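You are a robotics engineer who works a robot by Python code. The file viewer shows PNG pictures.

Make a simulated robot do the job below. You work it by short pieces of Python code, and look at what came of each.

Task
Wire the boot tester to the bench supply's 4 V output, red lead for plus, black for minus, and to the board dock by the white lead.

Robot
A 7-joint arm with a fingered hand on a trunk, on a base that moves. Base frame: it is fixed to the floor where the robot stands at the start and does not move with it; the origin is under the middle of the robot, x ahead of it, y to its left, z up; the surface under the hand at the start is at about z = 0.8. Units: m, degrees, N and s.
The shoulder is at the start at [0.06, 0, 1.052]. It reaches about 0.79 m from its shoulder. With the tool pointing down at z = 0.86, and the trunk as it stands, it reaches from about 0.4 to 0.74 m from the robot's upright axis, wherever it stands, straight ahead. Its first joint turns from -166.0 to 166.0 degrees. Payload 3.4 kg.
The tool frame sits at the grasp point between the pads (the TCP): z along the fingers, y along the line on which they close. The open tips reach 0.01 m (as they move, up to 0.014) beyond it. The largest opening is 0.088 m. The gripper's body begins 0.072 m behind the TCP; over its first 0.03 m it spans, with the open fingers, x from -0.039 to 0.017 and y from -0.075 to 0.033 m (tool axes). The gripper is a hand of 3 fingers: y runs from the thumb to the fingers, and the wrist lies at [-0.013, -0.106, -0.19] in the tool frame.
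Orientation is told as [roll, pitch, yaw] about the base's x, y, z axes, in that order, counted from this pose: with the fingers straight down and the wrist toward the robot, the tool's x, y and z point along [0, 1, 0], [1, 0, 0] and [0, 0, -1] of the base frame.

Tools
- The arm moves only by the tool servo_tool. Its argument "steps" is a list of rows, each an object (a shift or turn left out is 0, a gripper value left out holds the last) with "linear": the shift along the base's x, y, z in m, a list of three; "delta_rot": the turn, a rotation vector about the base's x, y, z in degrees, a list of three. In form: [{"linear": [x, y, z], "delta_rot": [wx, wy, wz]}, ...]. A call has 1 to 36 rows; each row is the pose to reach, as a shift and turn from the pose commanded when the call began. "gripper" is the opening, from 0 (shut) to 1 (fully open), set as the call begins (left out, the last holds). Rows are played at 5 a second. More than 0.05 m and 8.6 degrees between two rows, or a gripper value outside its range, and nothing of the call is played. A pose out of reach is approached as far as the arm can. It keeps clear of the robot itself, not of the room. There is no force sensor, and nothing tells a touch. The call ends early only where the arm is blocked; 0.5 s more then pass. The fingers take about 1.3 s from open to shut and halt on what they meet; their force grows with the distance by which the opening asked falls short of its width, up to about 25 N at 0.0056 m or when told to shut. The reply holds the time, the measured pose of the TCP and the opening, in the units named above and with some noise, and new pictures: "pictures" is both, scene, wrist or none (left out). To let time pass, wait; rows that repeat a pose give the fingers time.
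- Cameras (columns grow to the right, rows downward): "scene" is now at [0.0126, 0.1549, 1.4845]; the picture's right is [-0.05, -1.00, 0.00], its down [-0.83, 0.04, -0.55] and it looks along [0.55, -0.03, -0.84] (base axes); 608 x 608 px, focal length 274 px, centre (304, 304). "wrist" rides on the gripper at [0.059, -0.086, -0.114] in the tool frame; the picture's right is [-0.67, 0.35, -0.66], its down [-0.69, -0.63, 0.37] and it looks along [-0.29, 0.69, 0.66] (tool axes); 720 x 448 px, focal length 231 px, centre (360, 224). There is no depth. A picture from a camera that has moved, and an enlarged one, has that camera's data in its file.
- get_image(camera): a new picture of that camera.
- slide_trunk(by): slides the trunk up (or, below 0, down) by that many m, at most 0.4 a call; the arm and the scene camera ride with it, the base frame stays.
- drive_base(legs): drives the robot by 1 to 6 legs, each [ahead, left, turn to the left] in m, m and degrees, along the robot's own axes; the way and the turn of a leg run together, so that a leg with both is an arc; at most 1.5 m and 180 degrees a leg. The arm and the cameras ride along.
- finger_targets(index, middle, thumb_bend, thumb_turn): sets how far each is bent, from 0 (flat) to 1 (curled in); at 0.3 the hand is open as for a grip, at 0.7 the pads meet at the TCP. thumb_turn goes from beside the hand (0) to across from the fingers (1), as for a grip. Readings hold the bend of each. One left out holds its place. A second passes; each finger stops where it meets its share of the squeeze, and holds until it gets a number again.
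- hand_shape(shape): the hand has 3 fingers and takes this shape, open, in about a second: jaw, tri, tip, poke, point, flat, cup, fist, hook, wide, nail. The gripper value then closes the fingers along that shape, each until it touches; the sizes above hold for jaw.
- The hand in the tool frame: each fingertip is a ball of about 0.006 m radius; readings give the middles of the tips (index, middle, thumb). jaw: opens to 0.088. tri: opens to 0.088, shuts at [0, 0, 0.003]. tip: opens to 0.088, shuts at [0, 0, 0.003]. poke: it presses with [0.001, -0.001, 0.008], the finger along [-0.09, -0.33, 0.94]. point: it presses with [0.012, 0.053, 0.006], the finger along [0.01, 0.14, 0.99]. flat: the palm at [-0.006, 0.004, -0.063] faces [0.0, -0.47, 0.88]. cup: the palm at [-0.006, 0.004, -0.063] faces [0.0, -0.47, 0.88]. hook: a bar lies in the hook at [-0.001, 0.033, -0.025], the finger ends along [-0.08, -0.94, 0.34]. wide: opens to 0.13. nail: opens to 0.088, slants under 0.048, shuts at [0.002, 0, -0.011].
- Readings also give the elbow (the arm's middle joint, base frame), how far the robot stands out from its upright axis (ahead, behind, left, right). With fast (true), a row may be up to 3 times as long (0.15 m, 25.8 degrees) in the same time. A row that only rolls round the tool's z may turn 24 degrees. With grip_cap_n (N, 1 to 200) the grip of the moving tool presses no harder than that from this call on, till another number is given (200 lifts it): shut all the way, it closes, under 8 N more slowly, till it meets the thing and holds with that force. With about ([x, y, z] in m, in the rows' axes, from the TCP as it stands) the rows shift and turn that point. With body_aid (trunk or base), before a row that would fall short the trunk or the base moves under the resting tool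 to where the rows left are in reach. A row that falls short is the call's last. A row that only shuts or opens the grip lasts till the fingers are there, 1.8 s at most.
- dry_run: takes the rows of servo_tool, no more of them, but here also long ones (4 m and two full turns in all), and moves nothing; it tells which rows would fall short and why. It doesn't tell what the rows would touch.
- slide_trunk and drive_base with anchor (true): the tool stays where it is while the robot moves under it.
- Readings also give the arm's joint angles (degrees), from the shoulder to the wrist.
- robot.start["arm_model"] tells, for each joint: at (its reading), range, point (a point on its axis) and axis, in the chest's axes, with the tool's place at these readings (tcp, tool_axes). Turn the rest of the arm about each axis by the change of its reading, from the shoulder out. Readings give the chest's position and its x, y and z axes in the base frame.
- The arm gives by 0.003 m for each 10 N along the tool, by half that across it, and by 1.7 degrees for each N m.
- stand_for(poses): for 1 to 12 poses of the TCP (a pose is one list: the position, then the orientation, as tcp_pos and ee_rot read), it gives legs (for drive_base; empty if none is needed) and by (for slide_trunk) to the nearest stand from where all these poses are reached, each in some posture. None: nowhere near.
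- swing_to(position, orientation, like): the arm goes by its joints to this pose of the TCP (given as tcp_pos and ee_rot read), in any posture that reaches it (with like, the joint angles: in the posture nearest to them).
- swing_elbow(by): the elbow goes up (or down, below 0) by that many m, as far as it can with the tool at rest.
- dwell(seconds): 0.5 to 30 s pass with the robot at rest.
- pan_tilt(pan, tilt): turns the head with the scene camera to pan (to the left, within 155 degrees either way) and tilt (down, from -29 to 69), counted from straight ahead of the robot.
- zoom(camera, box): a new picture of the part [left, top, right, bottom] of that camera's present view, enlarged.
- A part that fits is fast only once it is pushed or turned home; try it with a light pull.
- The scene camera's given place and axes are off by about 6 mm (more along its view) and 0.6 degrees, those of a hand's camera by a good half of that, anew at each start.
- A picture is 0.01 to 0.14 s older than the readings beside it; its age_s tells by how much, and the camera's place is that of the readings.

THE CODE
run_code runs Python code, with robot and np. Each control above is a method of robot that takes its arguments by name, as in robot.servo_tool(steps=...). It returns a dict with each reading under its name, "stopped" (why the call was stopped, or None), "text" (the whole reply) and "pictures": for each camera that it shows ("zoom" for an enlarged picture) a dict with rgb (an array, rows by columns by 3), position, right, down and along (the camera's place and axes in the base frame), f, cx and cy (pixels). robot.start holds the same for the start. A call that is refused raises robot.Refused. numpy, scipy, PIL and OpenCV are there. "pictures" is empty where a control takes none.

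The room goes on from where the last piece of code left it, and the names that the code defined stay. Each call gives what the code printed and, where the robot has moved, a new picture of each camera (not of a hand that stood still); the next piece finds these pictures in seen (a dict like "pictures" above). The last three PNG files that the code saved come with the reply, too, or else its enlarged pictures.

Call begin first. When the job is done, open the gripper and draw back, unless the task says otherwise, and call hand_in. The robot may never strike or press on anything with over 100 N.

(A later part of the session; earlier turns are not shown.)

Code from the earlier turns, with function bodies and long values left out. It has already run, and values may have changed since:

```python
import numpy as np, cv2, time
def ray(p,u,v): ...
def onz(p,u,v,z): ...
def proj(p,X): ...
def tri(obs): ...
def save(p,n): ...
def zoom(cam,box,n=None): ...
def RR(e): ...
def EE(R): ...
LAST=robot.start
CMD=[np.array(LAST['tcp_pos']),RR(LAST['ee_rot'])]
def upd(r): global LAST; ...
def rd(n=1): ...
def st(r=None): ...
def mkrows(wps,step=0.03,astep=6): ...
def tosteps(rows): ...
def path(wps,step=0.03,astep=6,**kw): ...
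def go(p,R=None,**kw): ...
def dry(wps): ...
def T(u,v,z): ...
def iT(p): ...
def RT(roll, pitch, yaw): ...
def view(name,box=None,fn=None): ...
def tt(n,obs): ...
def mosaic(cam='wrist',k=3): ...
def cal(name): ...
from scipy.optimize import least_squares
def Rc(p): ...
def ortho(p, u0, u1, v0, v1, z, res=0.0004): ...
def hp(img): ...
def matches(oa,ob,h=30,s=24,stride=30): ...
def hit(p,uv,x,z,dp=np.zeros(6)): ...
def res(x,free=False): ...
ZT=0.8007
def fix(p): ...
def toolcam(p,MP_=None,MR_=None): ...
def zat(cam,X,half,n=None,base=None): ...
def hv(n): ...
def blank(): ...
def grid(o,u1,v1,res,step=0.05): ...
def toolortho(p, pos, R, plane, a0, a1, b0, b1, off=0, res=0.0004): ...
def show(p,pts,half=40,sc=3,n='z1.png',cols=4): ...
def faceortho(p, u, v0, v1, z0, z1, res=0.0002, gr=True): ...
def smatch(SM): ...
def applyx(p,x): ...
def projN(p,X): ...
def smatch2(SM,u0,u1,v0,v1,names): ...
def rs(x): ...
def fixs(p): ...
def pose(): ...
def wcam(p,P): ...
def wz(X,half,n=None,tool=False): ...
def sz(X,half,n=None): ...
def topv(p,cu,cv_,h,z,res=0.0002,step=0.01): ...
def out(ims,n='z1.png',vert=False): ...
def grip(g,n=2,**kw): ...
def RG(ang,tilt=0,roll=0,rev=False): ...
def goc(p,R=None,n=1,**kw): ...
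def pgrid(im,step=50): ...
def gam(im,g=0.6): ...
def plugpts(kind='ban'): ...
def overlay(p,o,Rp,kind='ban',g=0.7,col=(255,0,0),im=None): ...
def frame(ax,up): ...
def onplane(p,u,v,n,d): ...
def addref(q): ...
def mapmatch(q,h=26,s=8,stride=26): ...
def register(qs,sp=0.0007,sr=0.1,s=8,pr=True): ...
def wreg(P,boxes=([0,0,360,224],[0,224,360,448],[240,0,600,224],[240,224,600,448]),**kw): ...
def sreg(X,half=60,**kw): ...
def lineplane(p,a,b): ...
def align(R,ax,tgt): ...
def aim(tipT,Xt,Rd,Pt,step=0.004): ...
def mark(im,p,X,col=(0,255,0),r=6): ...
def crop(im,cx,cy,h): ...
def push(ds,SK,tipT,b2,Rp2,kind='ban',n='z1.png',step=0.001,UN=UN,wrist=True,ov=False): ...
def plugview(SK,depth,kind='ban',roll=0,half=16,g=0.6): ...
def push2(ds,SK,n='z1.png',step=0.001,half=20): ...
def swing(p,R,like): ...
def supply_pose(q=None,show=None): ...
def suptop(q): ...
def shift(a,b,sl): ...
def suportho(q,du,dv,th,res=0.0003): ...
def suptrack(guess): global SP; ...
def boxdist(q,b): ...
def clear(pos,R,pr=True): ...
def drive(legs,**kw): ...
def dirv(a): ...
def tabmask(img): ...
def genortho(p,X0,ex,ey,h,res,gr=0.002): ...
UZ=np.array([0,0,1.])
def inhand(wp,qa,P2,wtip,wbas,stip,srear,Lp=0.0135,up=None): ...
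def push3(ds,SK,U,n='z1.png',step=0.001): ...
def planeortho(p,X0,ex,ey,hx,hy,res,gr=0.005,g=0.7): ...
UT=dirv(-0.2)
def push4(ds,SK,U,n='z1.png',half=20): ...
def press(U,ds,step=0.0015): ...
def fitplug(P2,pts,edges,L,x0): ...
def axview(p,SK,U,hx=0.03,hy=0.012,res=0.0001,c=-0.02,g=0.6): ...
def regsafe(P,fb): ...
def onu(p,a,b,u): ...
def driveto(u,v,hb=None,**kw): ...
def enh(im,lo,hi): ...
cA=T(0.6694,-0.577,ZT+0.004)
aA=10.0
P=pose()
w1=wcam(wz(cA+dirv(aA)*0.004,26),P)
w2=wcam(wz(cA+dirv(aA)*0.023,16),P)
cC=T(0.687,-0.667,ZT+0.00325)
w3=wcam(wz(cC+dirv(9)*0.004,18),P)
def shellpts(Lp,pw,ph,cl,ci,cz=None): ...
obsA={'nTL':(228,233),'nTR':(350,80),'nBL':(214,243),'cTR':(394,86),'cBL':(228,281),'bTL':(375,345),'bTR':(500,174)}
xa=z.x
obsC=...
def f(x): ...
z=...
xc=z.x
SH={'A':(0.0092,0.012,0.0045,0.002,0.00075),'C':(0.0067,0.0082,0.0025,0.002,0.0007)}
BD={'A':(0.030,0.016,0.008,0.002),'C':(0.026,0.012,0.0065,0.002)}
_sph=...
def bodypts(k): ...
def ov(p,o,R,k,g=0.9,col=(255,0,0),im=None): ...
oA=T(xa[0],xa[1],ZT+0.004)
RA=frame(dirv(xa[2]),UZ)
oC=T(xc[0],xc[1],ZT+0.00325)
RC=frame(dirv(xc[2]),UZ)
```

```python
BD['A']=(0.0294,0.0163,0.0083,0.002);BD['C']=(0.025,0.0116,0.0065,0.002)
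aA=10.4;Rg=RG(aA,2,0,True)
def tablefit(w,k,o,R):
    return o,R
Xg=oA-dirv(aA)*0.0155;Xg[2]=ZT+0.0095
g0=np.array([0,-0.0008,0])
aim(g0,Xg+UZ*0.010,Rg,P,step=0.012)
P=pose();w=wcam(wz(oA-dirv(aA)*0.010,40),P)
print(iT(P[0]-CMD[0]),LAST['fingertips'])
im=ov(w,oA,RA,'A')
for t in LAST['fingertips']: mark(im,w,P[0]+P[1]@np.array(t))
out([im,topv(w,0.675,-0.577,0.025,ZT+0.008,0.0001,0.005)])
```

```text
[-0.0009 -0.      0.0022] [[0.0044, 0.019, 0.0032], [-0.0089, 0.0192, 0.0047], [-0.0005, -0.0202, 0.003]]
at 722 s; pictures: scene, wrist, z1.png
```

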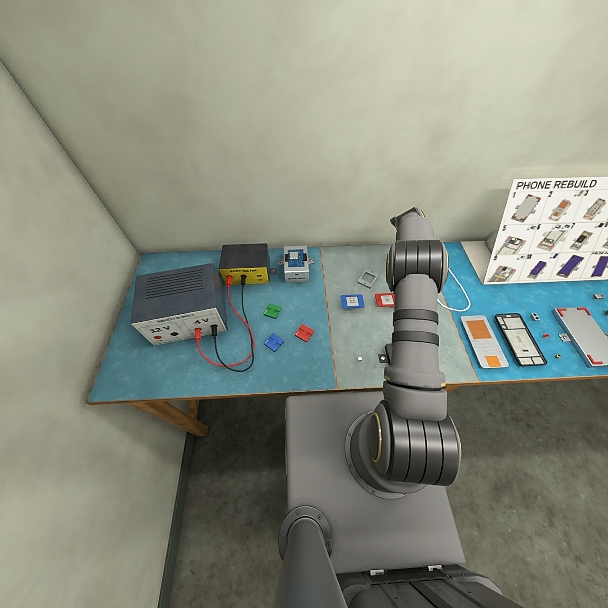

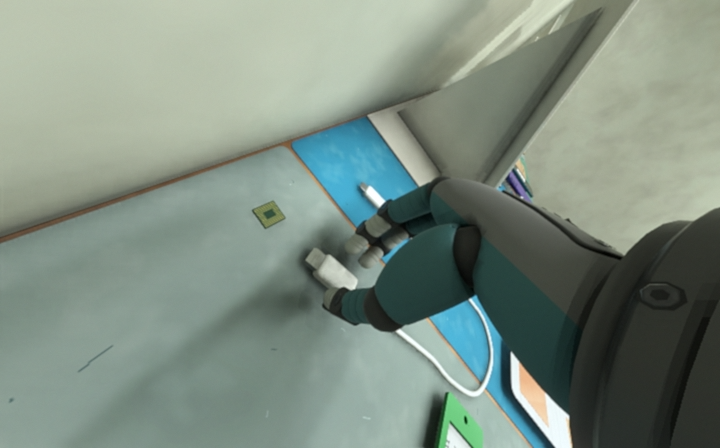

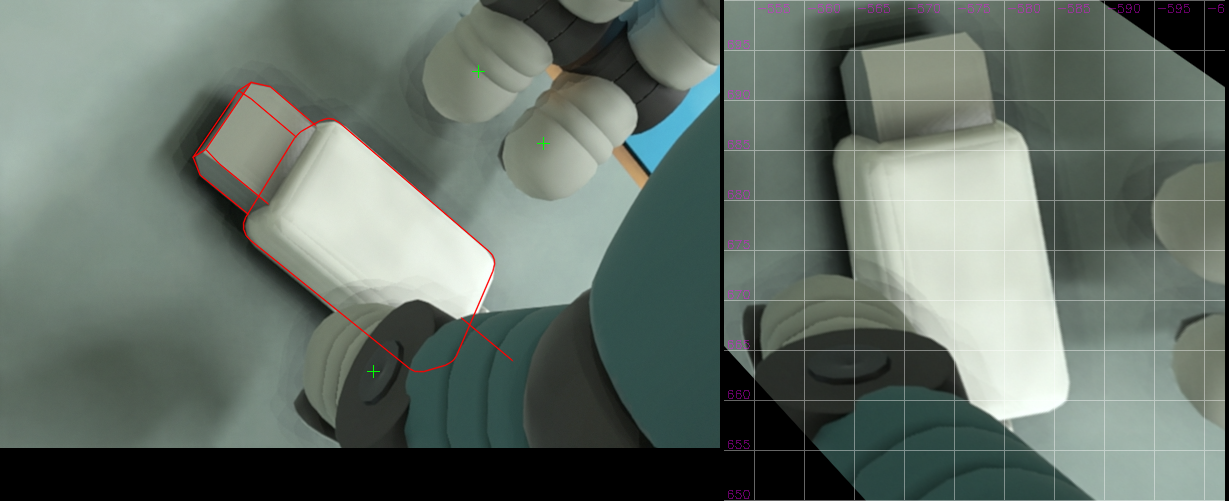

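```python
aim(g0,Xg+UZ*0.002,Rg,P,step=0.003);P=pose();print(iT(P[0]),iT(P[0]-CMD[0]))
for i in range(3):
    go(CMD[0]-UZ*0.001);P=pose();print(iT(P[0]),iT(P[0]-CMD[0]),LAST['bend'])
w=wcam(wz(oA-dirv(aA)*0.010,40),P)
im=ov(w,oA,RA,'A')
out([im])
```

```text
[ 0.6721 -0.5788  0.8111] [-0.0004 -0.0007  0.0011]
[ 0.6707 -0.5784  0.8102] [-0.0018 -0.0003  0.0012] [0.58, 0.58, 0.59, 1.0]
[ 0.6709 -0.578   0.81  ] [-0.0016  0.0001  0.0019] [0.58, 0.58, 0.59, 1.0]
[ 0.6706 -0.578   0.8097] [-0.0019  0.0001  0.0027] [0.58, 0.58, 0.58, 1.0]
at 727 s; pictures: scene, wrist, z1.png
```

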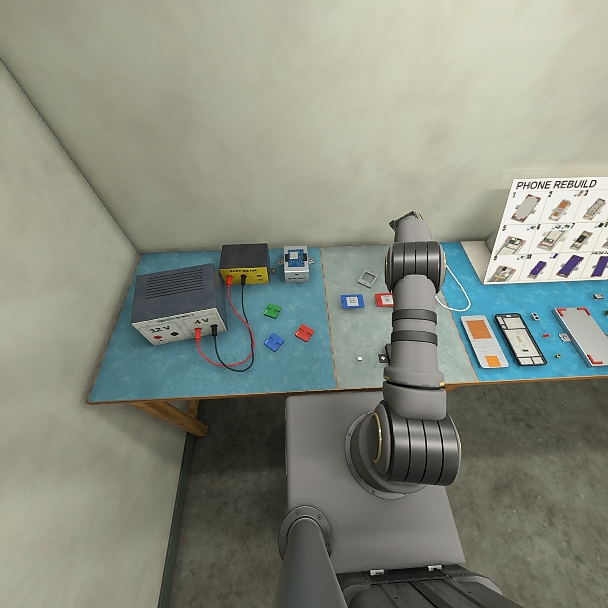

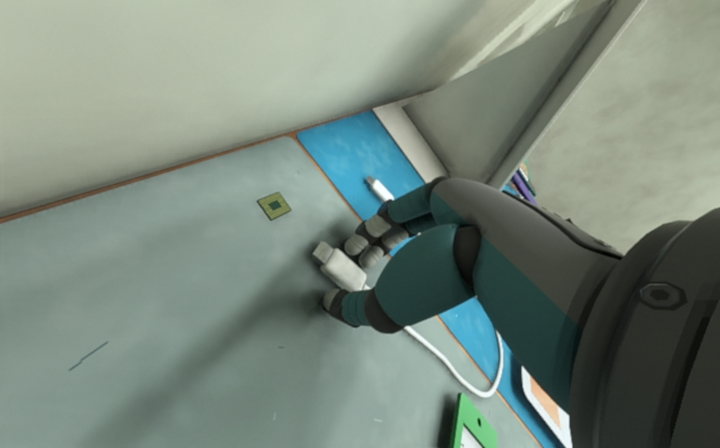

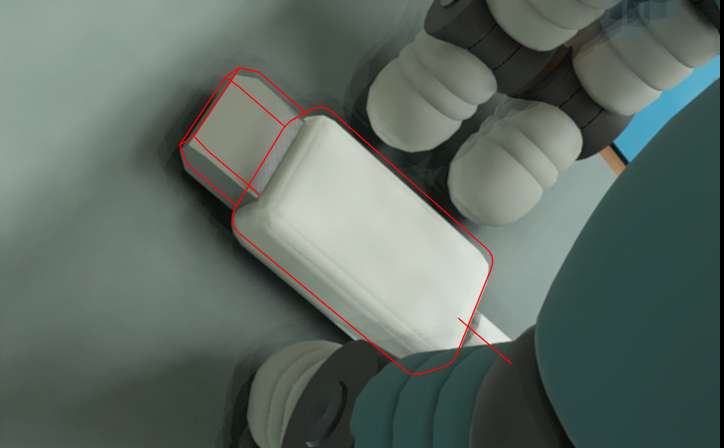

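```python
go(CMD[0]+UZ*0.0012)
grip(0,8,grip_cap_n=9);P=pose();print(iT(P[0]),iT(P[0]-CMD[0]),LAST['gripper_width'],LAST['bend'],LAST['fingertips'])
wg=wcam(wz(oA-dirv(aA)*0.006,32),P);Pg=P
go(CMD[0]+UZ*0.012,step=0.004);P=pose();print(iT(P[0]),LAST['gripper_width'],LAST['bend'],LAST['fingertips'])
oT=Pg[1].T@(oA-Pg[0]);RpT=Pg[1].T@RA;print(oT)
wl=wcam(wz(oT-np.array([0.006,0,0]),32,tool=True),P)
out([ov(wg,oA,RA,'A'),ov(wl,P[0]+P[1]@oT,P[1]@RpT,'A')])
```

```text
[ 0.6715 -0.5784  0.8096] [-0.001  -0.0003  0.0014] 0.0119 [0.65, 0.65, 0.64, 1.0] [[0.0049, 0.0111, 0.0036], [-0.0098, 0.0124, 0.0036], [0.0, -0.0146, 0.0023]]
[ 0.6698 -0.5788  0.8197] 0.0113 [0.65, 0.64, 0.64, 1.0] [[0.0049, 0.0111, 0.0036], [-0.01, 0.012, 0.0038], [0.0, -0.0146, 0.0023]]
[ 0.0154 -0.001   0.0054]
at 733 s; pictures: scene, wrist, z1.png
```

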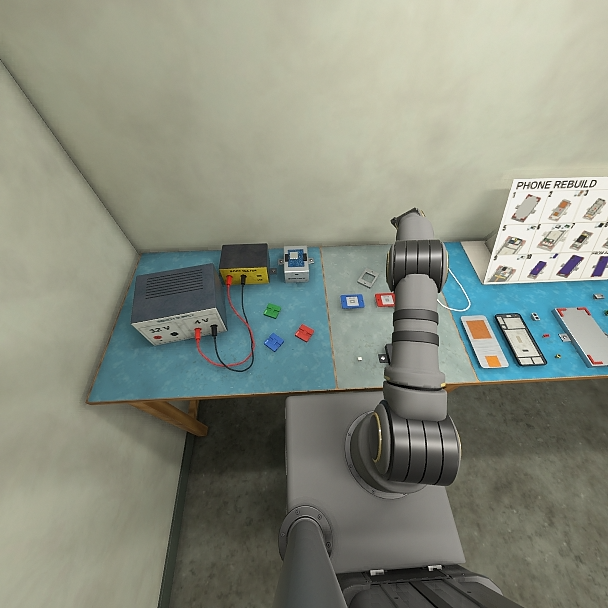

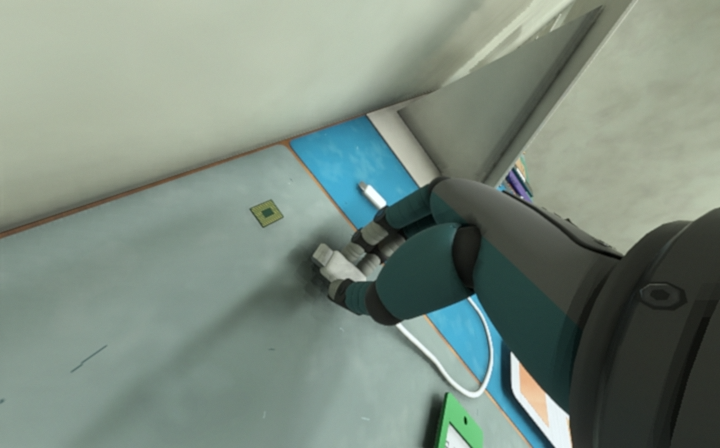

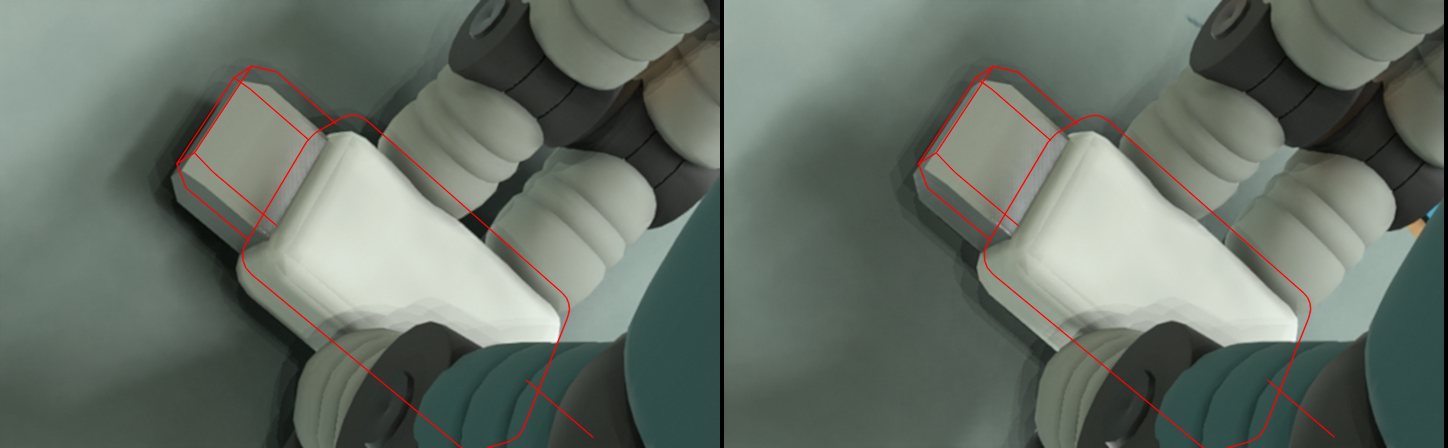

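```python
wps=[(T(0.665,-0.59,0.87),RG(10,5,0,True)),(T(0.65,-0.625,0.96),RG(8,15,0,True)),(T(0.645,-0.645,1.03),RG(5,25,0,True))]
print(dry(wps));path(wps,step=0.015,astep=3);st()
r=upd(robot.slide_trunk(by=0.06));P=pose();CMD[0],CMD[1]=P[0].copy(),P[1].copy();st()
wl=wcam(wz(oT-np.array([0.006,0,0]),32,tool=True),P)
out([ov(wl,P[0]+P[1]@oT,P[1]@RpT,'A'),sz(T(0.6,-0.62,0.88),80)['rgb']])
```

```text
every row is in reach
fingertips at the last pose, as now bent (base frame): [[0.844, -0.374, 1.03], [0.833, -0.381, 1.022], [0.829, -0.354, 1.028]]
t 736.6 tcp [0.8338, -0.366, 1.0314] rot [25.2, 0.2, -63.6] w 0.0113 q [18.4, 31.0, -13.8, 77.2, -20.5, 34.6, 78.6] elb [0.4022, -0.2574, 1.2577]
t 738.6 tcp [0.8342, -0.3661, 1.0912] rot [25.2, 0.1, -63.6] w 0.0113 q [19.1, 31.1, -12.8, 77.1, -21.4, 34.7, 79.0] elb [0.401, -0.2591, 1.3171]
at 740 s; pictures: scene, wrist, z1.png
```

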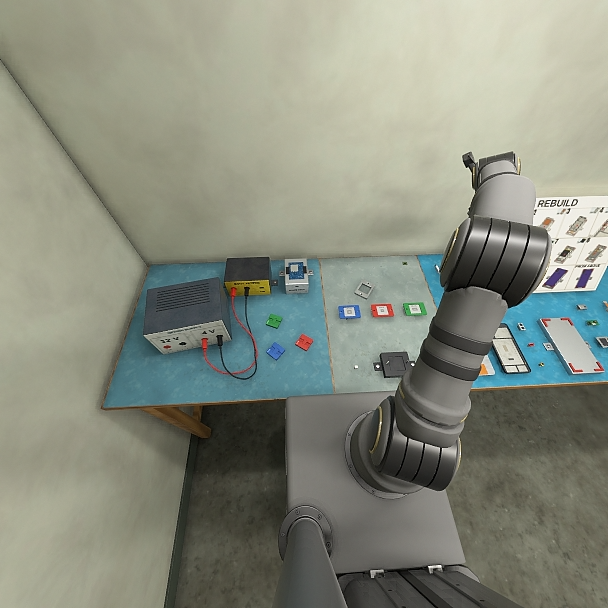

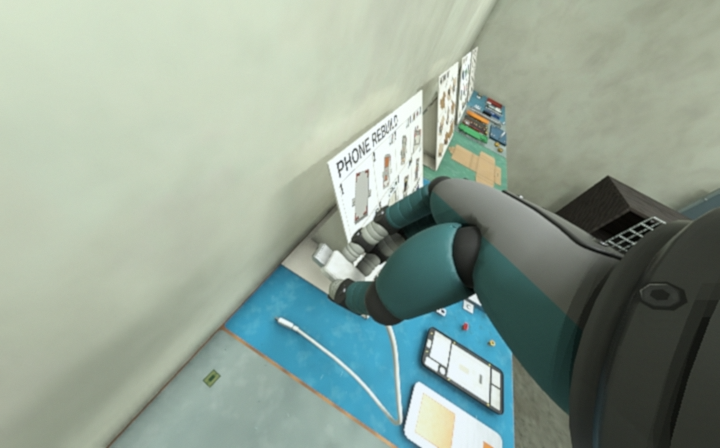

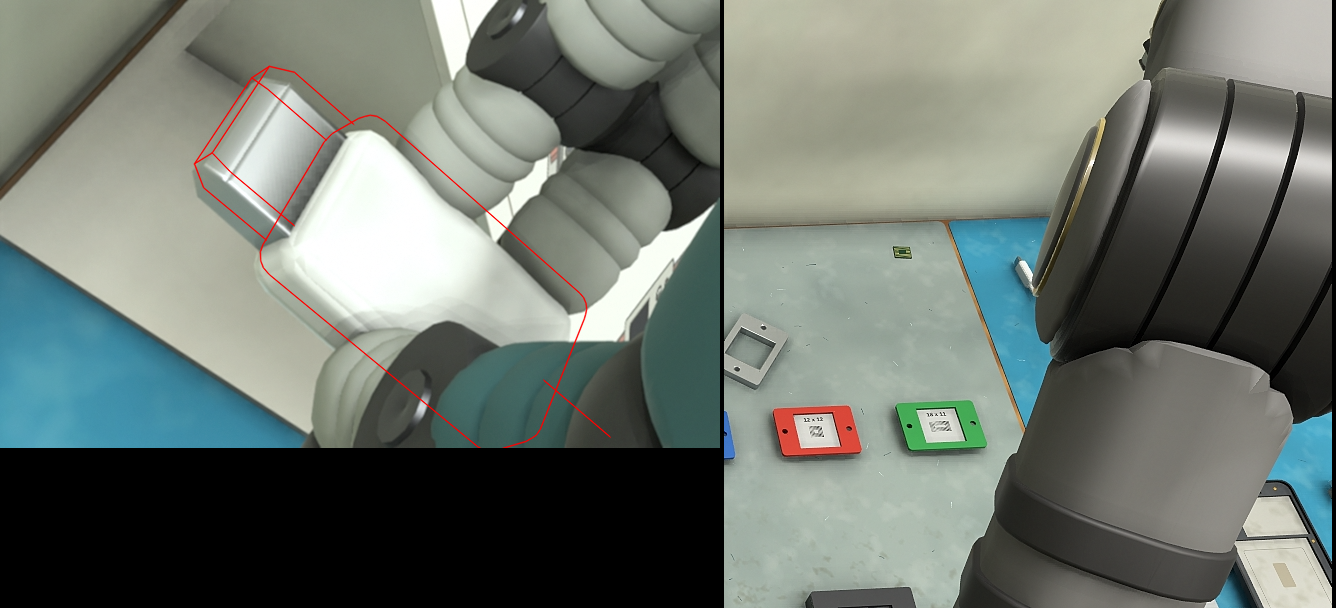

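```python
wps=[(T(0.645,-0.655,1.18),RG(3,40,0,True)),(T(0.645,-0.655,1.27),RG(0,55,0,True))]
print(dry(wps+[(T(0.63,-0.65,1.37),RG(0,65,0,True))]));path(wps,step=0.012,astep=3);st()
P=pose();w=wcam(robot.get_image(camera='wrist')['pictures']['wrist'],P)
out([wz(T(0.62,-0.66,0.85),80)['rgb']])
```

```text
every row is in reach
fingertips at the last pose, as now bent (base frame): [[0.831, -0.385, 1.373], [0.826, -0.388, 1.359], [0.819, -0.363, 1.369]]
t 743.3 tcp [0.8369, -0.378, 1.2696] rot [54.9, 0.0, -68.8] w 0.0113 q [21.3, 16.1, -13.9, 77.9, -12.7, 24.8, 85.9] elb [0.3458, -0.2667, 1.353]
at 746 s; pictures: scene, wrist, z1.png
```

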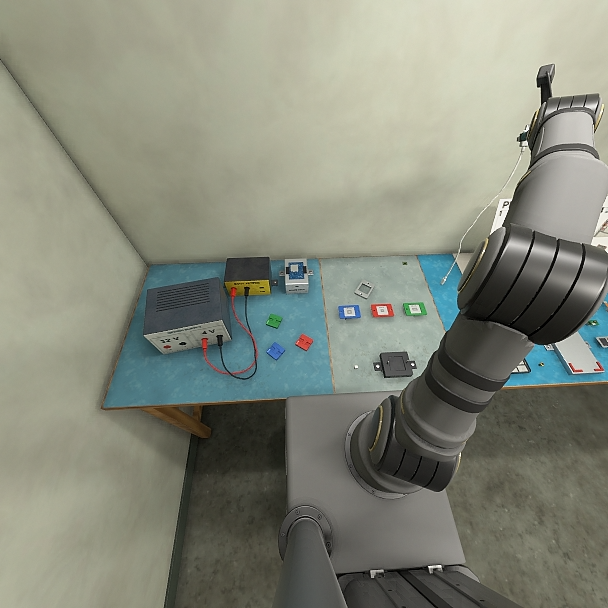

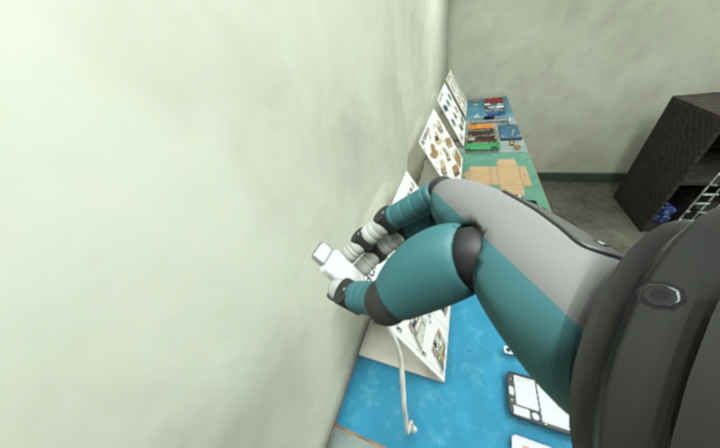

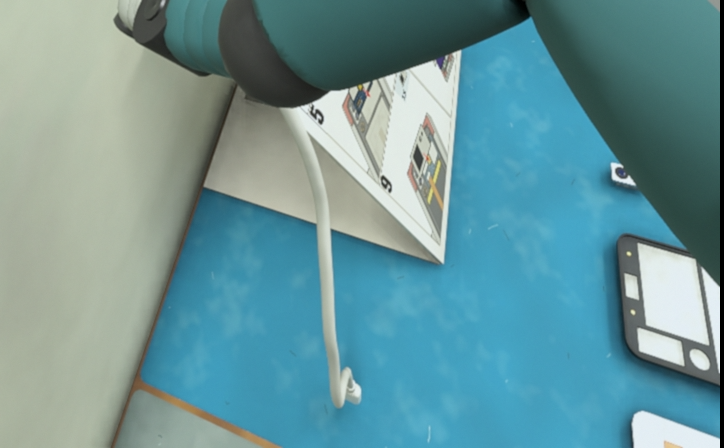

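```python
path([(T(0.625,-0.645,1.35),RG(0,60,0,True))],step=0.012,astep=3);upd(robot.dwell(seconds=2));st()
P=pose();Xh=P[0]+T(-0.02,0,-0.45)
w=wcam(wz(Xh,24),P);q=sz(Xh,24)
out([pgrid(w['rgb']),pgrid(q['rgb'])])
```

```text
t 751.0 tcp [0.8149, -0.3724, 1.3507] rot [59.8, 0.3, -68.9] w 0.0132 q [22.3, 11.1, -12.9, 71.8, -8.8, 31.8, 83.0] elb [0.3227, -0.267, 1.3637]
at 753 s; pictures: scene, wrist, z1.png
```

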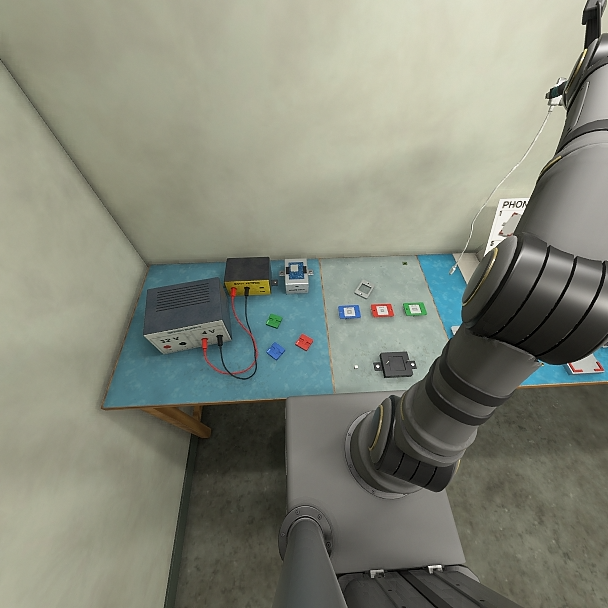

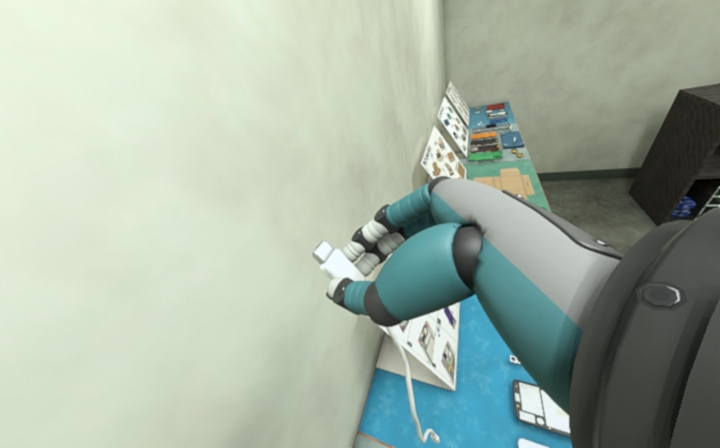

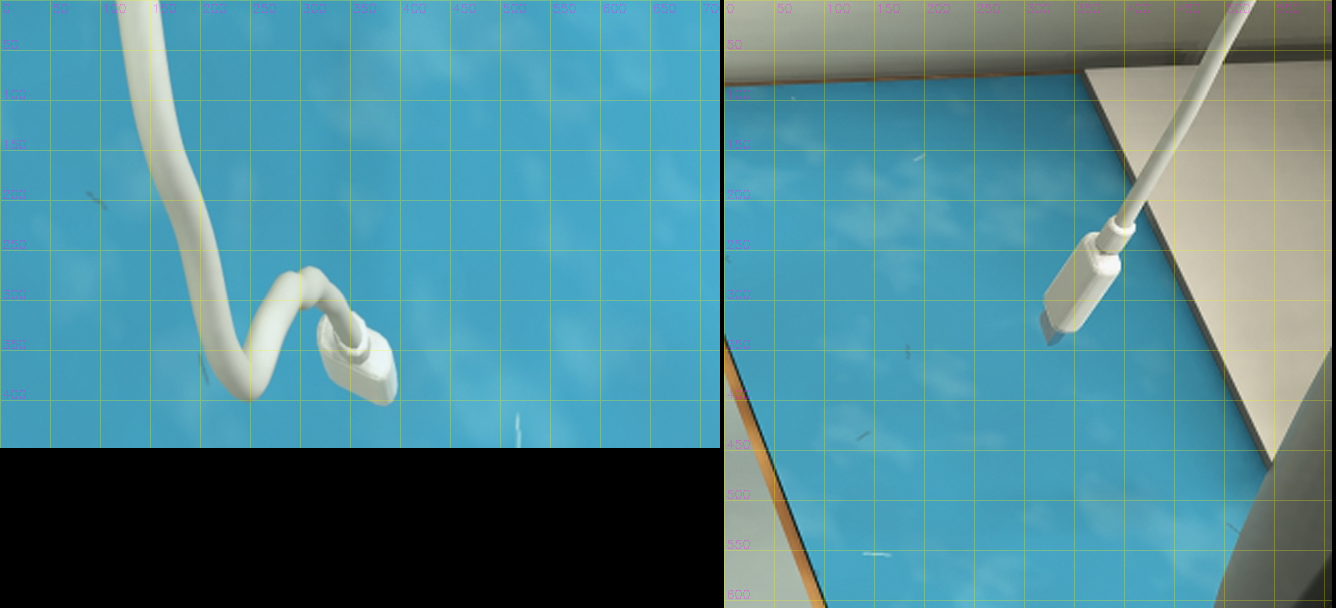

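```python
XC=tt('C body',[(w,366,366),(q,358,283)]);print('rel',iT(XC-P[0]))
wl=wcam(wz(oT-np.array([0.006,0,0]),32,tool=True),P)
out([ov(wl,P[0]+P[1]@oT,P[1]@RpT,'A',g=1.6)]);print(LAST['fingertips'],LAST['bend'])
```

```text
C body [ 0.5993 -0.6492  0.9121] [0.0011, 0.0011]
rel [-0.0245 -0.0051 -0.4387]
[[0.0045, 0.0107, 0.003], [-0.0089, 0.0109, 0.0019], [0.0005, -0.014, 0.0023]] [0.66, 0.65, 0.63, 1.0]
at 753 s; pictures: z1.png
```

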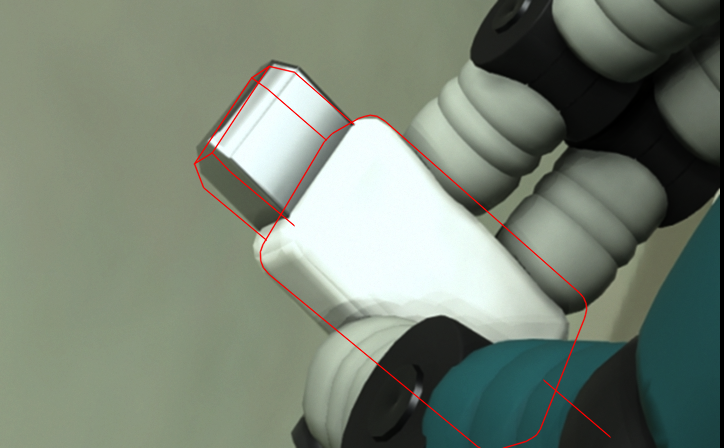

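```python
grip(0,2,grip_cap_n=16)
driveto(0.035,-0.075);st()
P=pose();print(iT(P[0]))
lay=[(T(0.59,-0.21,1.31),RG(0,58,0,True)),(T(0.59,-0.21,1.262),RG(0,55,0,True)),
 (T(0.54,-0.212,1.225),RG(0,50,0,True)),(T(0.47,-0.215,1.17),RG(0,42,0,True)),(T(0.43,-0.18,1.10),RG(0,32,0,True)),(T(0.44,-0.12,1.03),RG(0,22,0,True)),(T(0.50,-0.08,0.96),RG(0,12,0,True)),(T(0.56,-0.067,0.89),RG(0,5,0,True)),(T(0.575,-0.067,0.85),RG(0,3,0,True))]
print(dry(lay))
for p,R in lay[3:]: print(clear(p,R,False))
wl=wcam(wz(oT-np.array([0.006,0,0]),32,tool=True),P)
out([ov(wl,P[0]+P[1]@oT,P[1]@RpT,'A',g=1.6)]);print(LAST['fingertips'],LAST['bend'])
```

```text
base [ 0.1848 -0.2847 21.3   ] -> [ 0.0571 -0.0523 21.2   ] [ 0.0342 -0.0695  0.    ]
t 756.1 tcp [0.6884, -0.1437, 1.35] rot [59.8, 0.1, -68.9] w 0.0123 q [22.3, 11.1, -12.9, 71.8, -8.8, 31.8, 83.0] elb [0.1931, -0.0385, 1.3621]
[ 0.5886 -0.3849  1.35  ]
every row is in reach
fingertips at the last pose, as now bent (base frame): [[0.57, 0.139, 0.847], [0.555, 0.133, 0.846], [0.556, 0.159, 0.848]]
{'reach': 0.307}
{'reach': 0.264}
{'reach': 0.282}
{'reach': 0.366}
{'tester': (0.044, 'idx'), 'reach': 0.449}
{'tester': (0.028, 'dip1'), 'reach': 0.475}
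[[0.0067, 0.0106, 0.0036], [-0.0108, 0.0107, 0.0029], [0.0003, -0.0129, 0.0017]] [0.66, 0.66, 0.63, 1.0]
at 759 s; pictures: scene, wrist, z1.png
```

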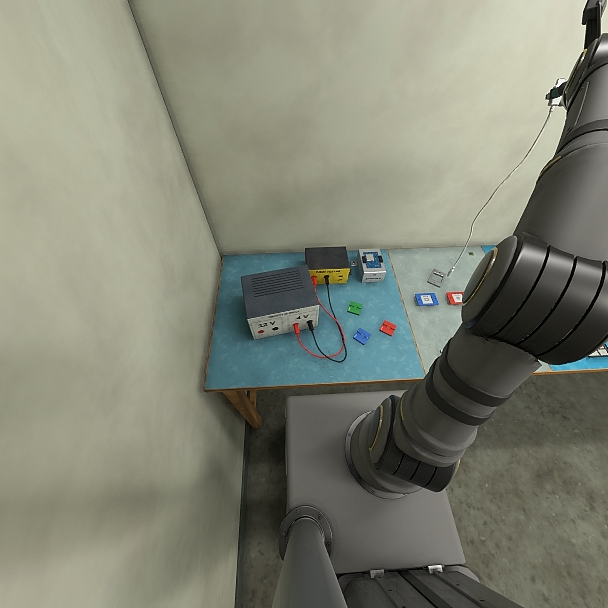

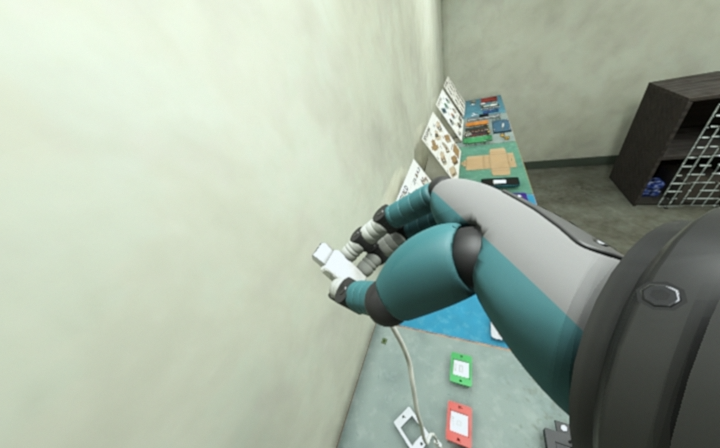

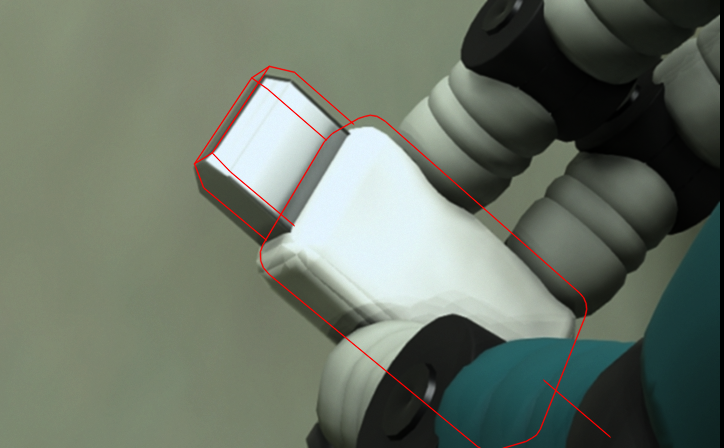

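```python
path([(T(0.585,-0.30,1.33),RG(0,58,0,True)),(T(0.585,-0.21,1.30),RG(0,57,0,True))],step=0.012);upd(robot.dwell(seconds=1.5));st()
P=pose();Xh=P[0]+T(-0.025,-0.005,-0.44)
w=wcam(wz(Xh,24),P);q=sz(Xh,24)
out([pgrid(w['rgb']),pgrid(q['rgb'])])
```

```text
t 766.0 tcp [0.6232, 0.0179, 1.3013] rot [57.2, 0.0, -68.9] w 0.0109 q [3.2, -4.1, -2.7, 97.1, -53.6, 41.4, 131.6] elb [0.1287, -0.0247, 1.3747]
at 767 s; pictures: scene, wrist, z1.png
```

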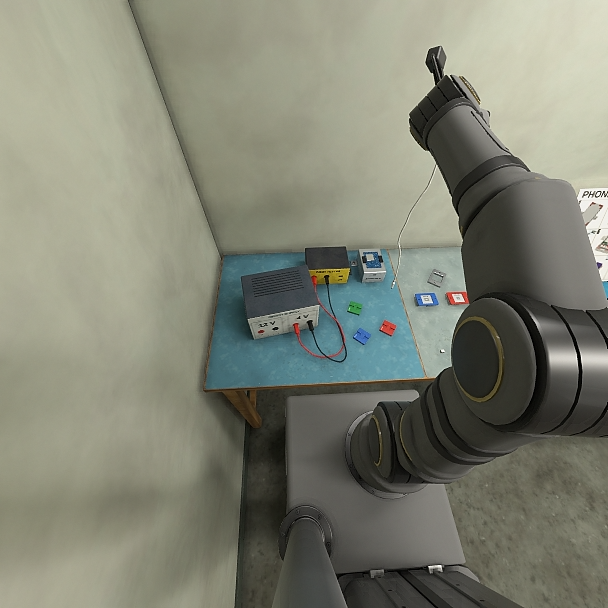

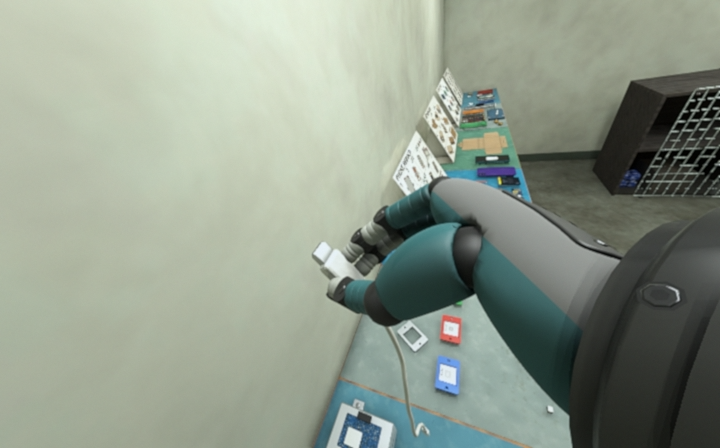

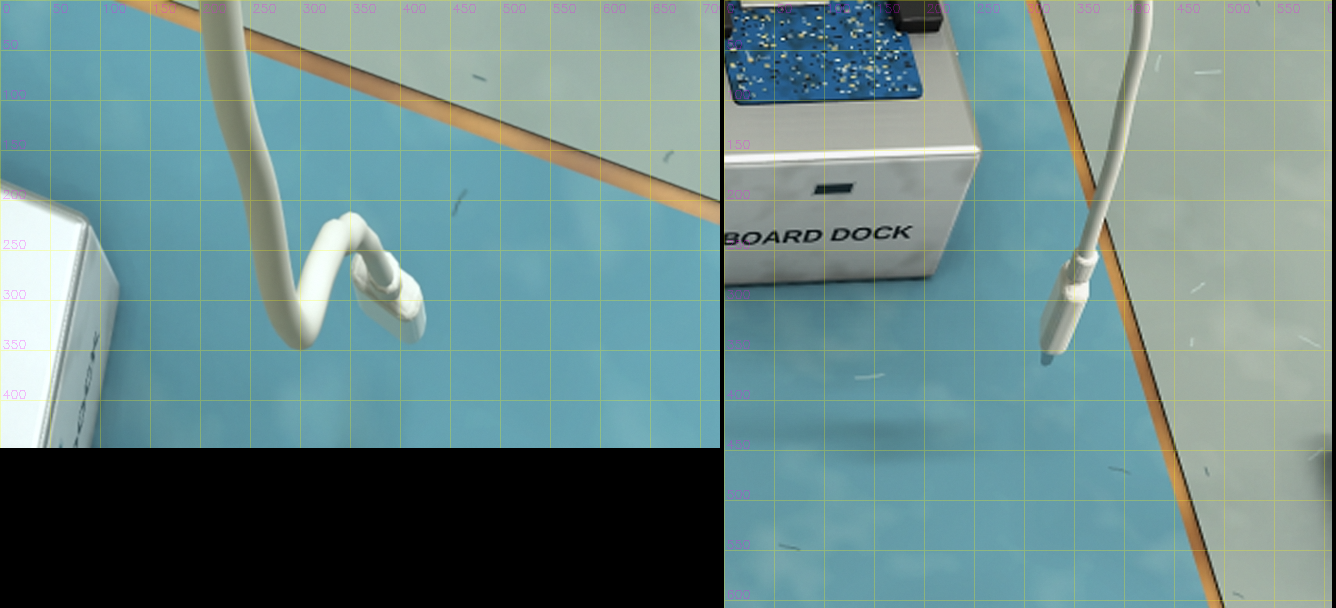

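```python
XC=tt('C body',[(w,390,298),(q,340,320)]);print('rel',iT(XC-P[0]))
zt=P[0][2]-(XC[2]-0.019-ZT);print('touch z',zt)
path([(T(0.585,-0.21,zt+0.002),RG(0,56,0,True)),(T(0.565,-0.21,zt-0.006),RG(0,55,0,True)),(T(0.53,-0.212,zt-0.03),RG(0,50,0,True)),(T(0.47,-0.215,zt-0.085),RG(0,42,0,True))],step=0.008,astep=2);st()
out([sz(T(0.50,-0.19,ZT+0.03),45)['rgb']])
```

```text
C body [ 0.5613 -0.2229  0.8544] [0.0017, 0.0017]
rel [-0.026  -0.0129 -0.4462]
touch z 1.2658938107006485
t 773.0 tcp [0.5167, -0.0303, 1.1791] rot [42.0, 0.1, -68.7] w 0.0104 q [4.5, -21.9, -4.4, 128.0, -53.9, 40.9, 127.3] elb [0.05, -0.0516, 1.3675]
at 773 s; pictures: scene, wrist, z1.png
```

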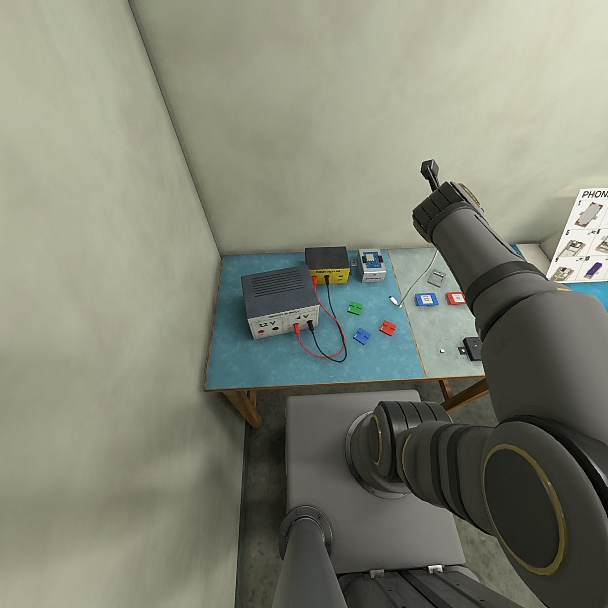

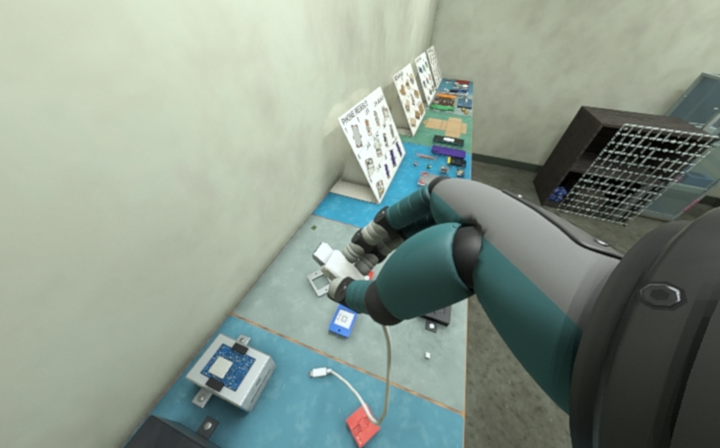

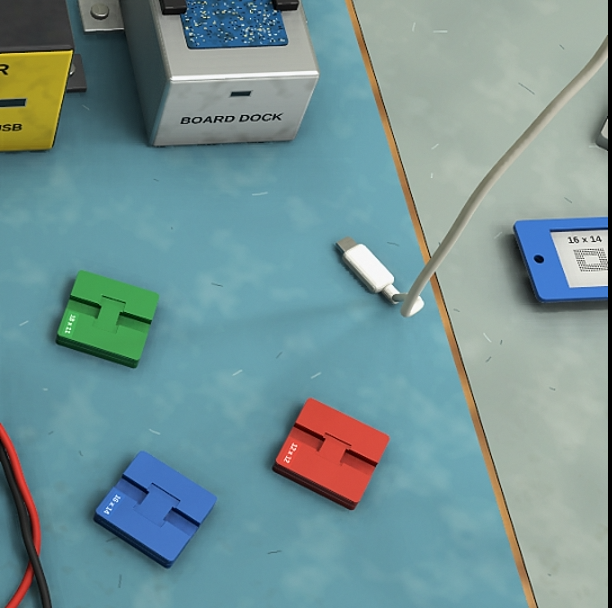

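```python
path([(T(0.43,-0.205,1.115),RG(0,33,0,True)),(T(0.43,-0.15,1.05),RG(0,24,0,True)),(T(0.47,-0.10,0.99),RG(0,15,0,True))],step=0.01,astep=2);st()
a=sz(T(0.50,-0.17,ZT+0.03),45)['rgb'];b=robot.get_image(camera='wrist')['pictures']['wrist']['rgb']
out([a,b])
```

```text
t 778.8 tcp [0.475, 0.0779, 0.9891] rot [15.1, 0.1, -68.9] w 0.0117 q [-2.3, 9.9, 11.4, 124.9, -53.2, 55.2, 144.3] elb [0.1796, 0.0086, 1.3627]
at 779 s; pictures: scene, wrist, z1.png
```

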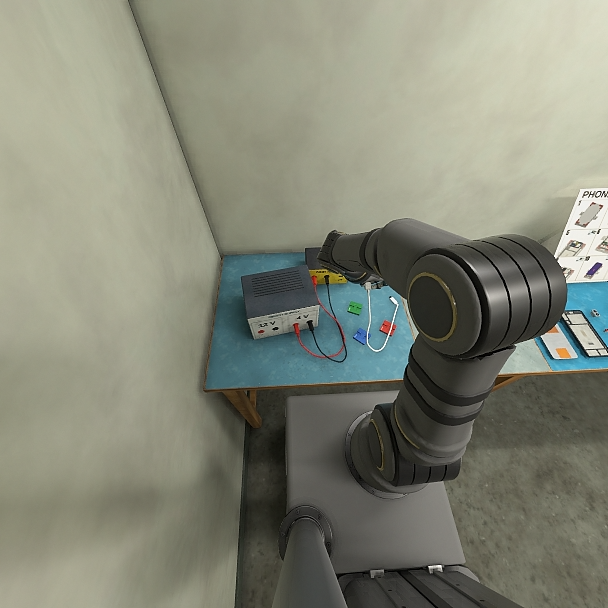

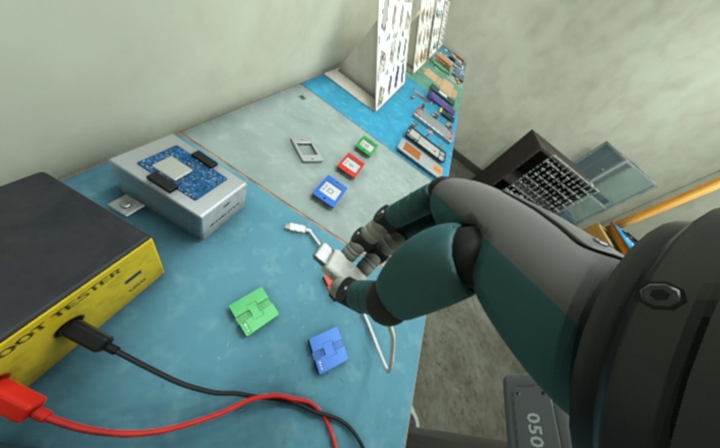

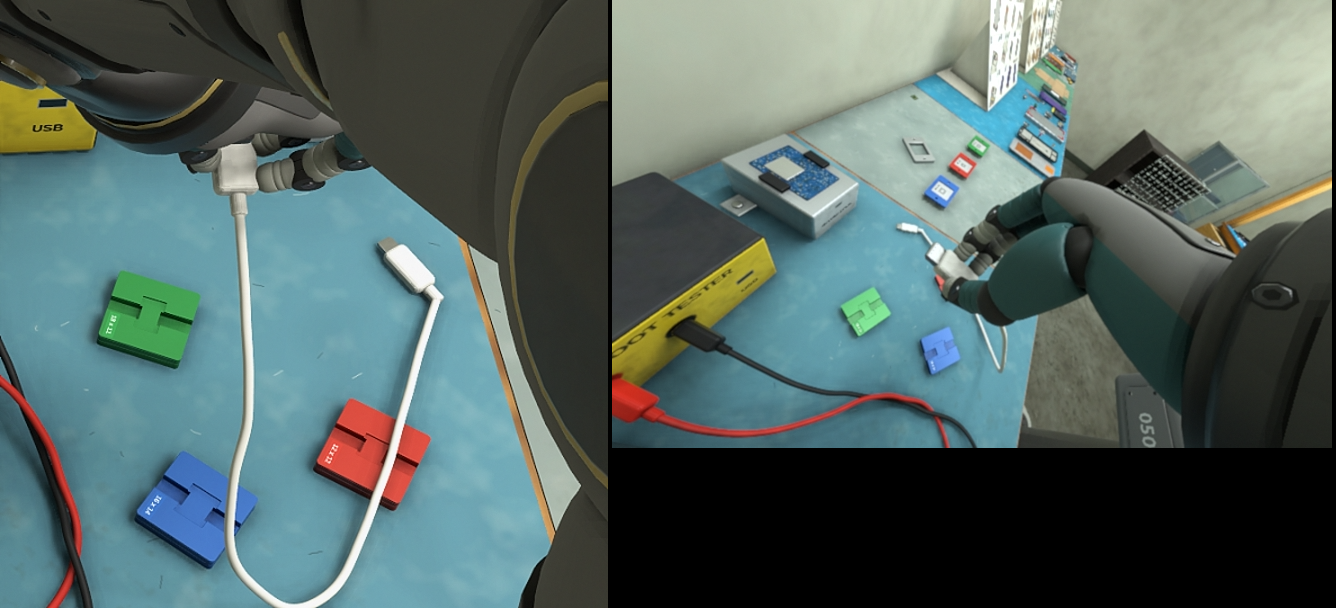

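```python
path([(T(0.52,-0.08,0.93),RG(0,9,0,True)),(T(0.56,-0.067,0.87),RG(0,4,0,True)),(T(0.572,-0.0665,0.849),RG(0,3,0,True))],step=0.01,astep=2);st()
P=pose();P2=wreg(P);print(LAST['fingertips'])
wl=wcam(wz(oT-np.array([0.004,0,0]),26,tool=True),P2)
xs=register([sz(T(0.45,-0.05,ZT),60)],sp=0.003,sr=0.2)
q=applyx(sz(P2[0]+P2[1]@oT-UT*0.015,22),xs)
out([pgrid(gam(wl['rgb'],1.2)),ov(q,P2[0]+P2[1]@oT,P2[1]@RpT,'A')])
```

```text
t 784.0 tcp [0.557, 0.1468, 0.848] rot [3.1, -0.2, -69.0] w 0.0107 q [-6.6, 53.9, 9.4, 83.3, -51.9, 62.7, 137.0] elb [0.3163, 0.0831, 1.2387]
register n 44 dp mm [-0.73 -1.93  0.44] dr [-0.003  0.024  0.029] res mm 0.056
[[0.0051, 0.0112, 0.0026], [-0.0097, 0.0116, 0.0039], [0.0008, -0.013, 0.0022]]
register n 37 dp mm [-0.13  0.83 -0.61] dr [ 0.048  0.018 -0.005] res mm 0.029
at 784 s; pictures: scene, wrist, z1.png
```

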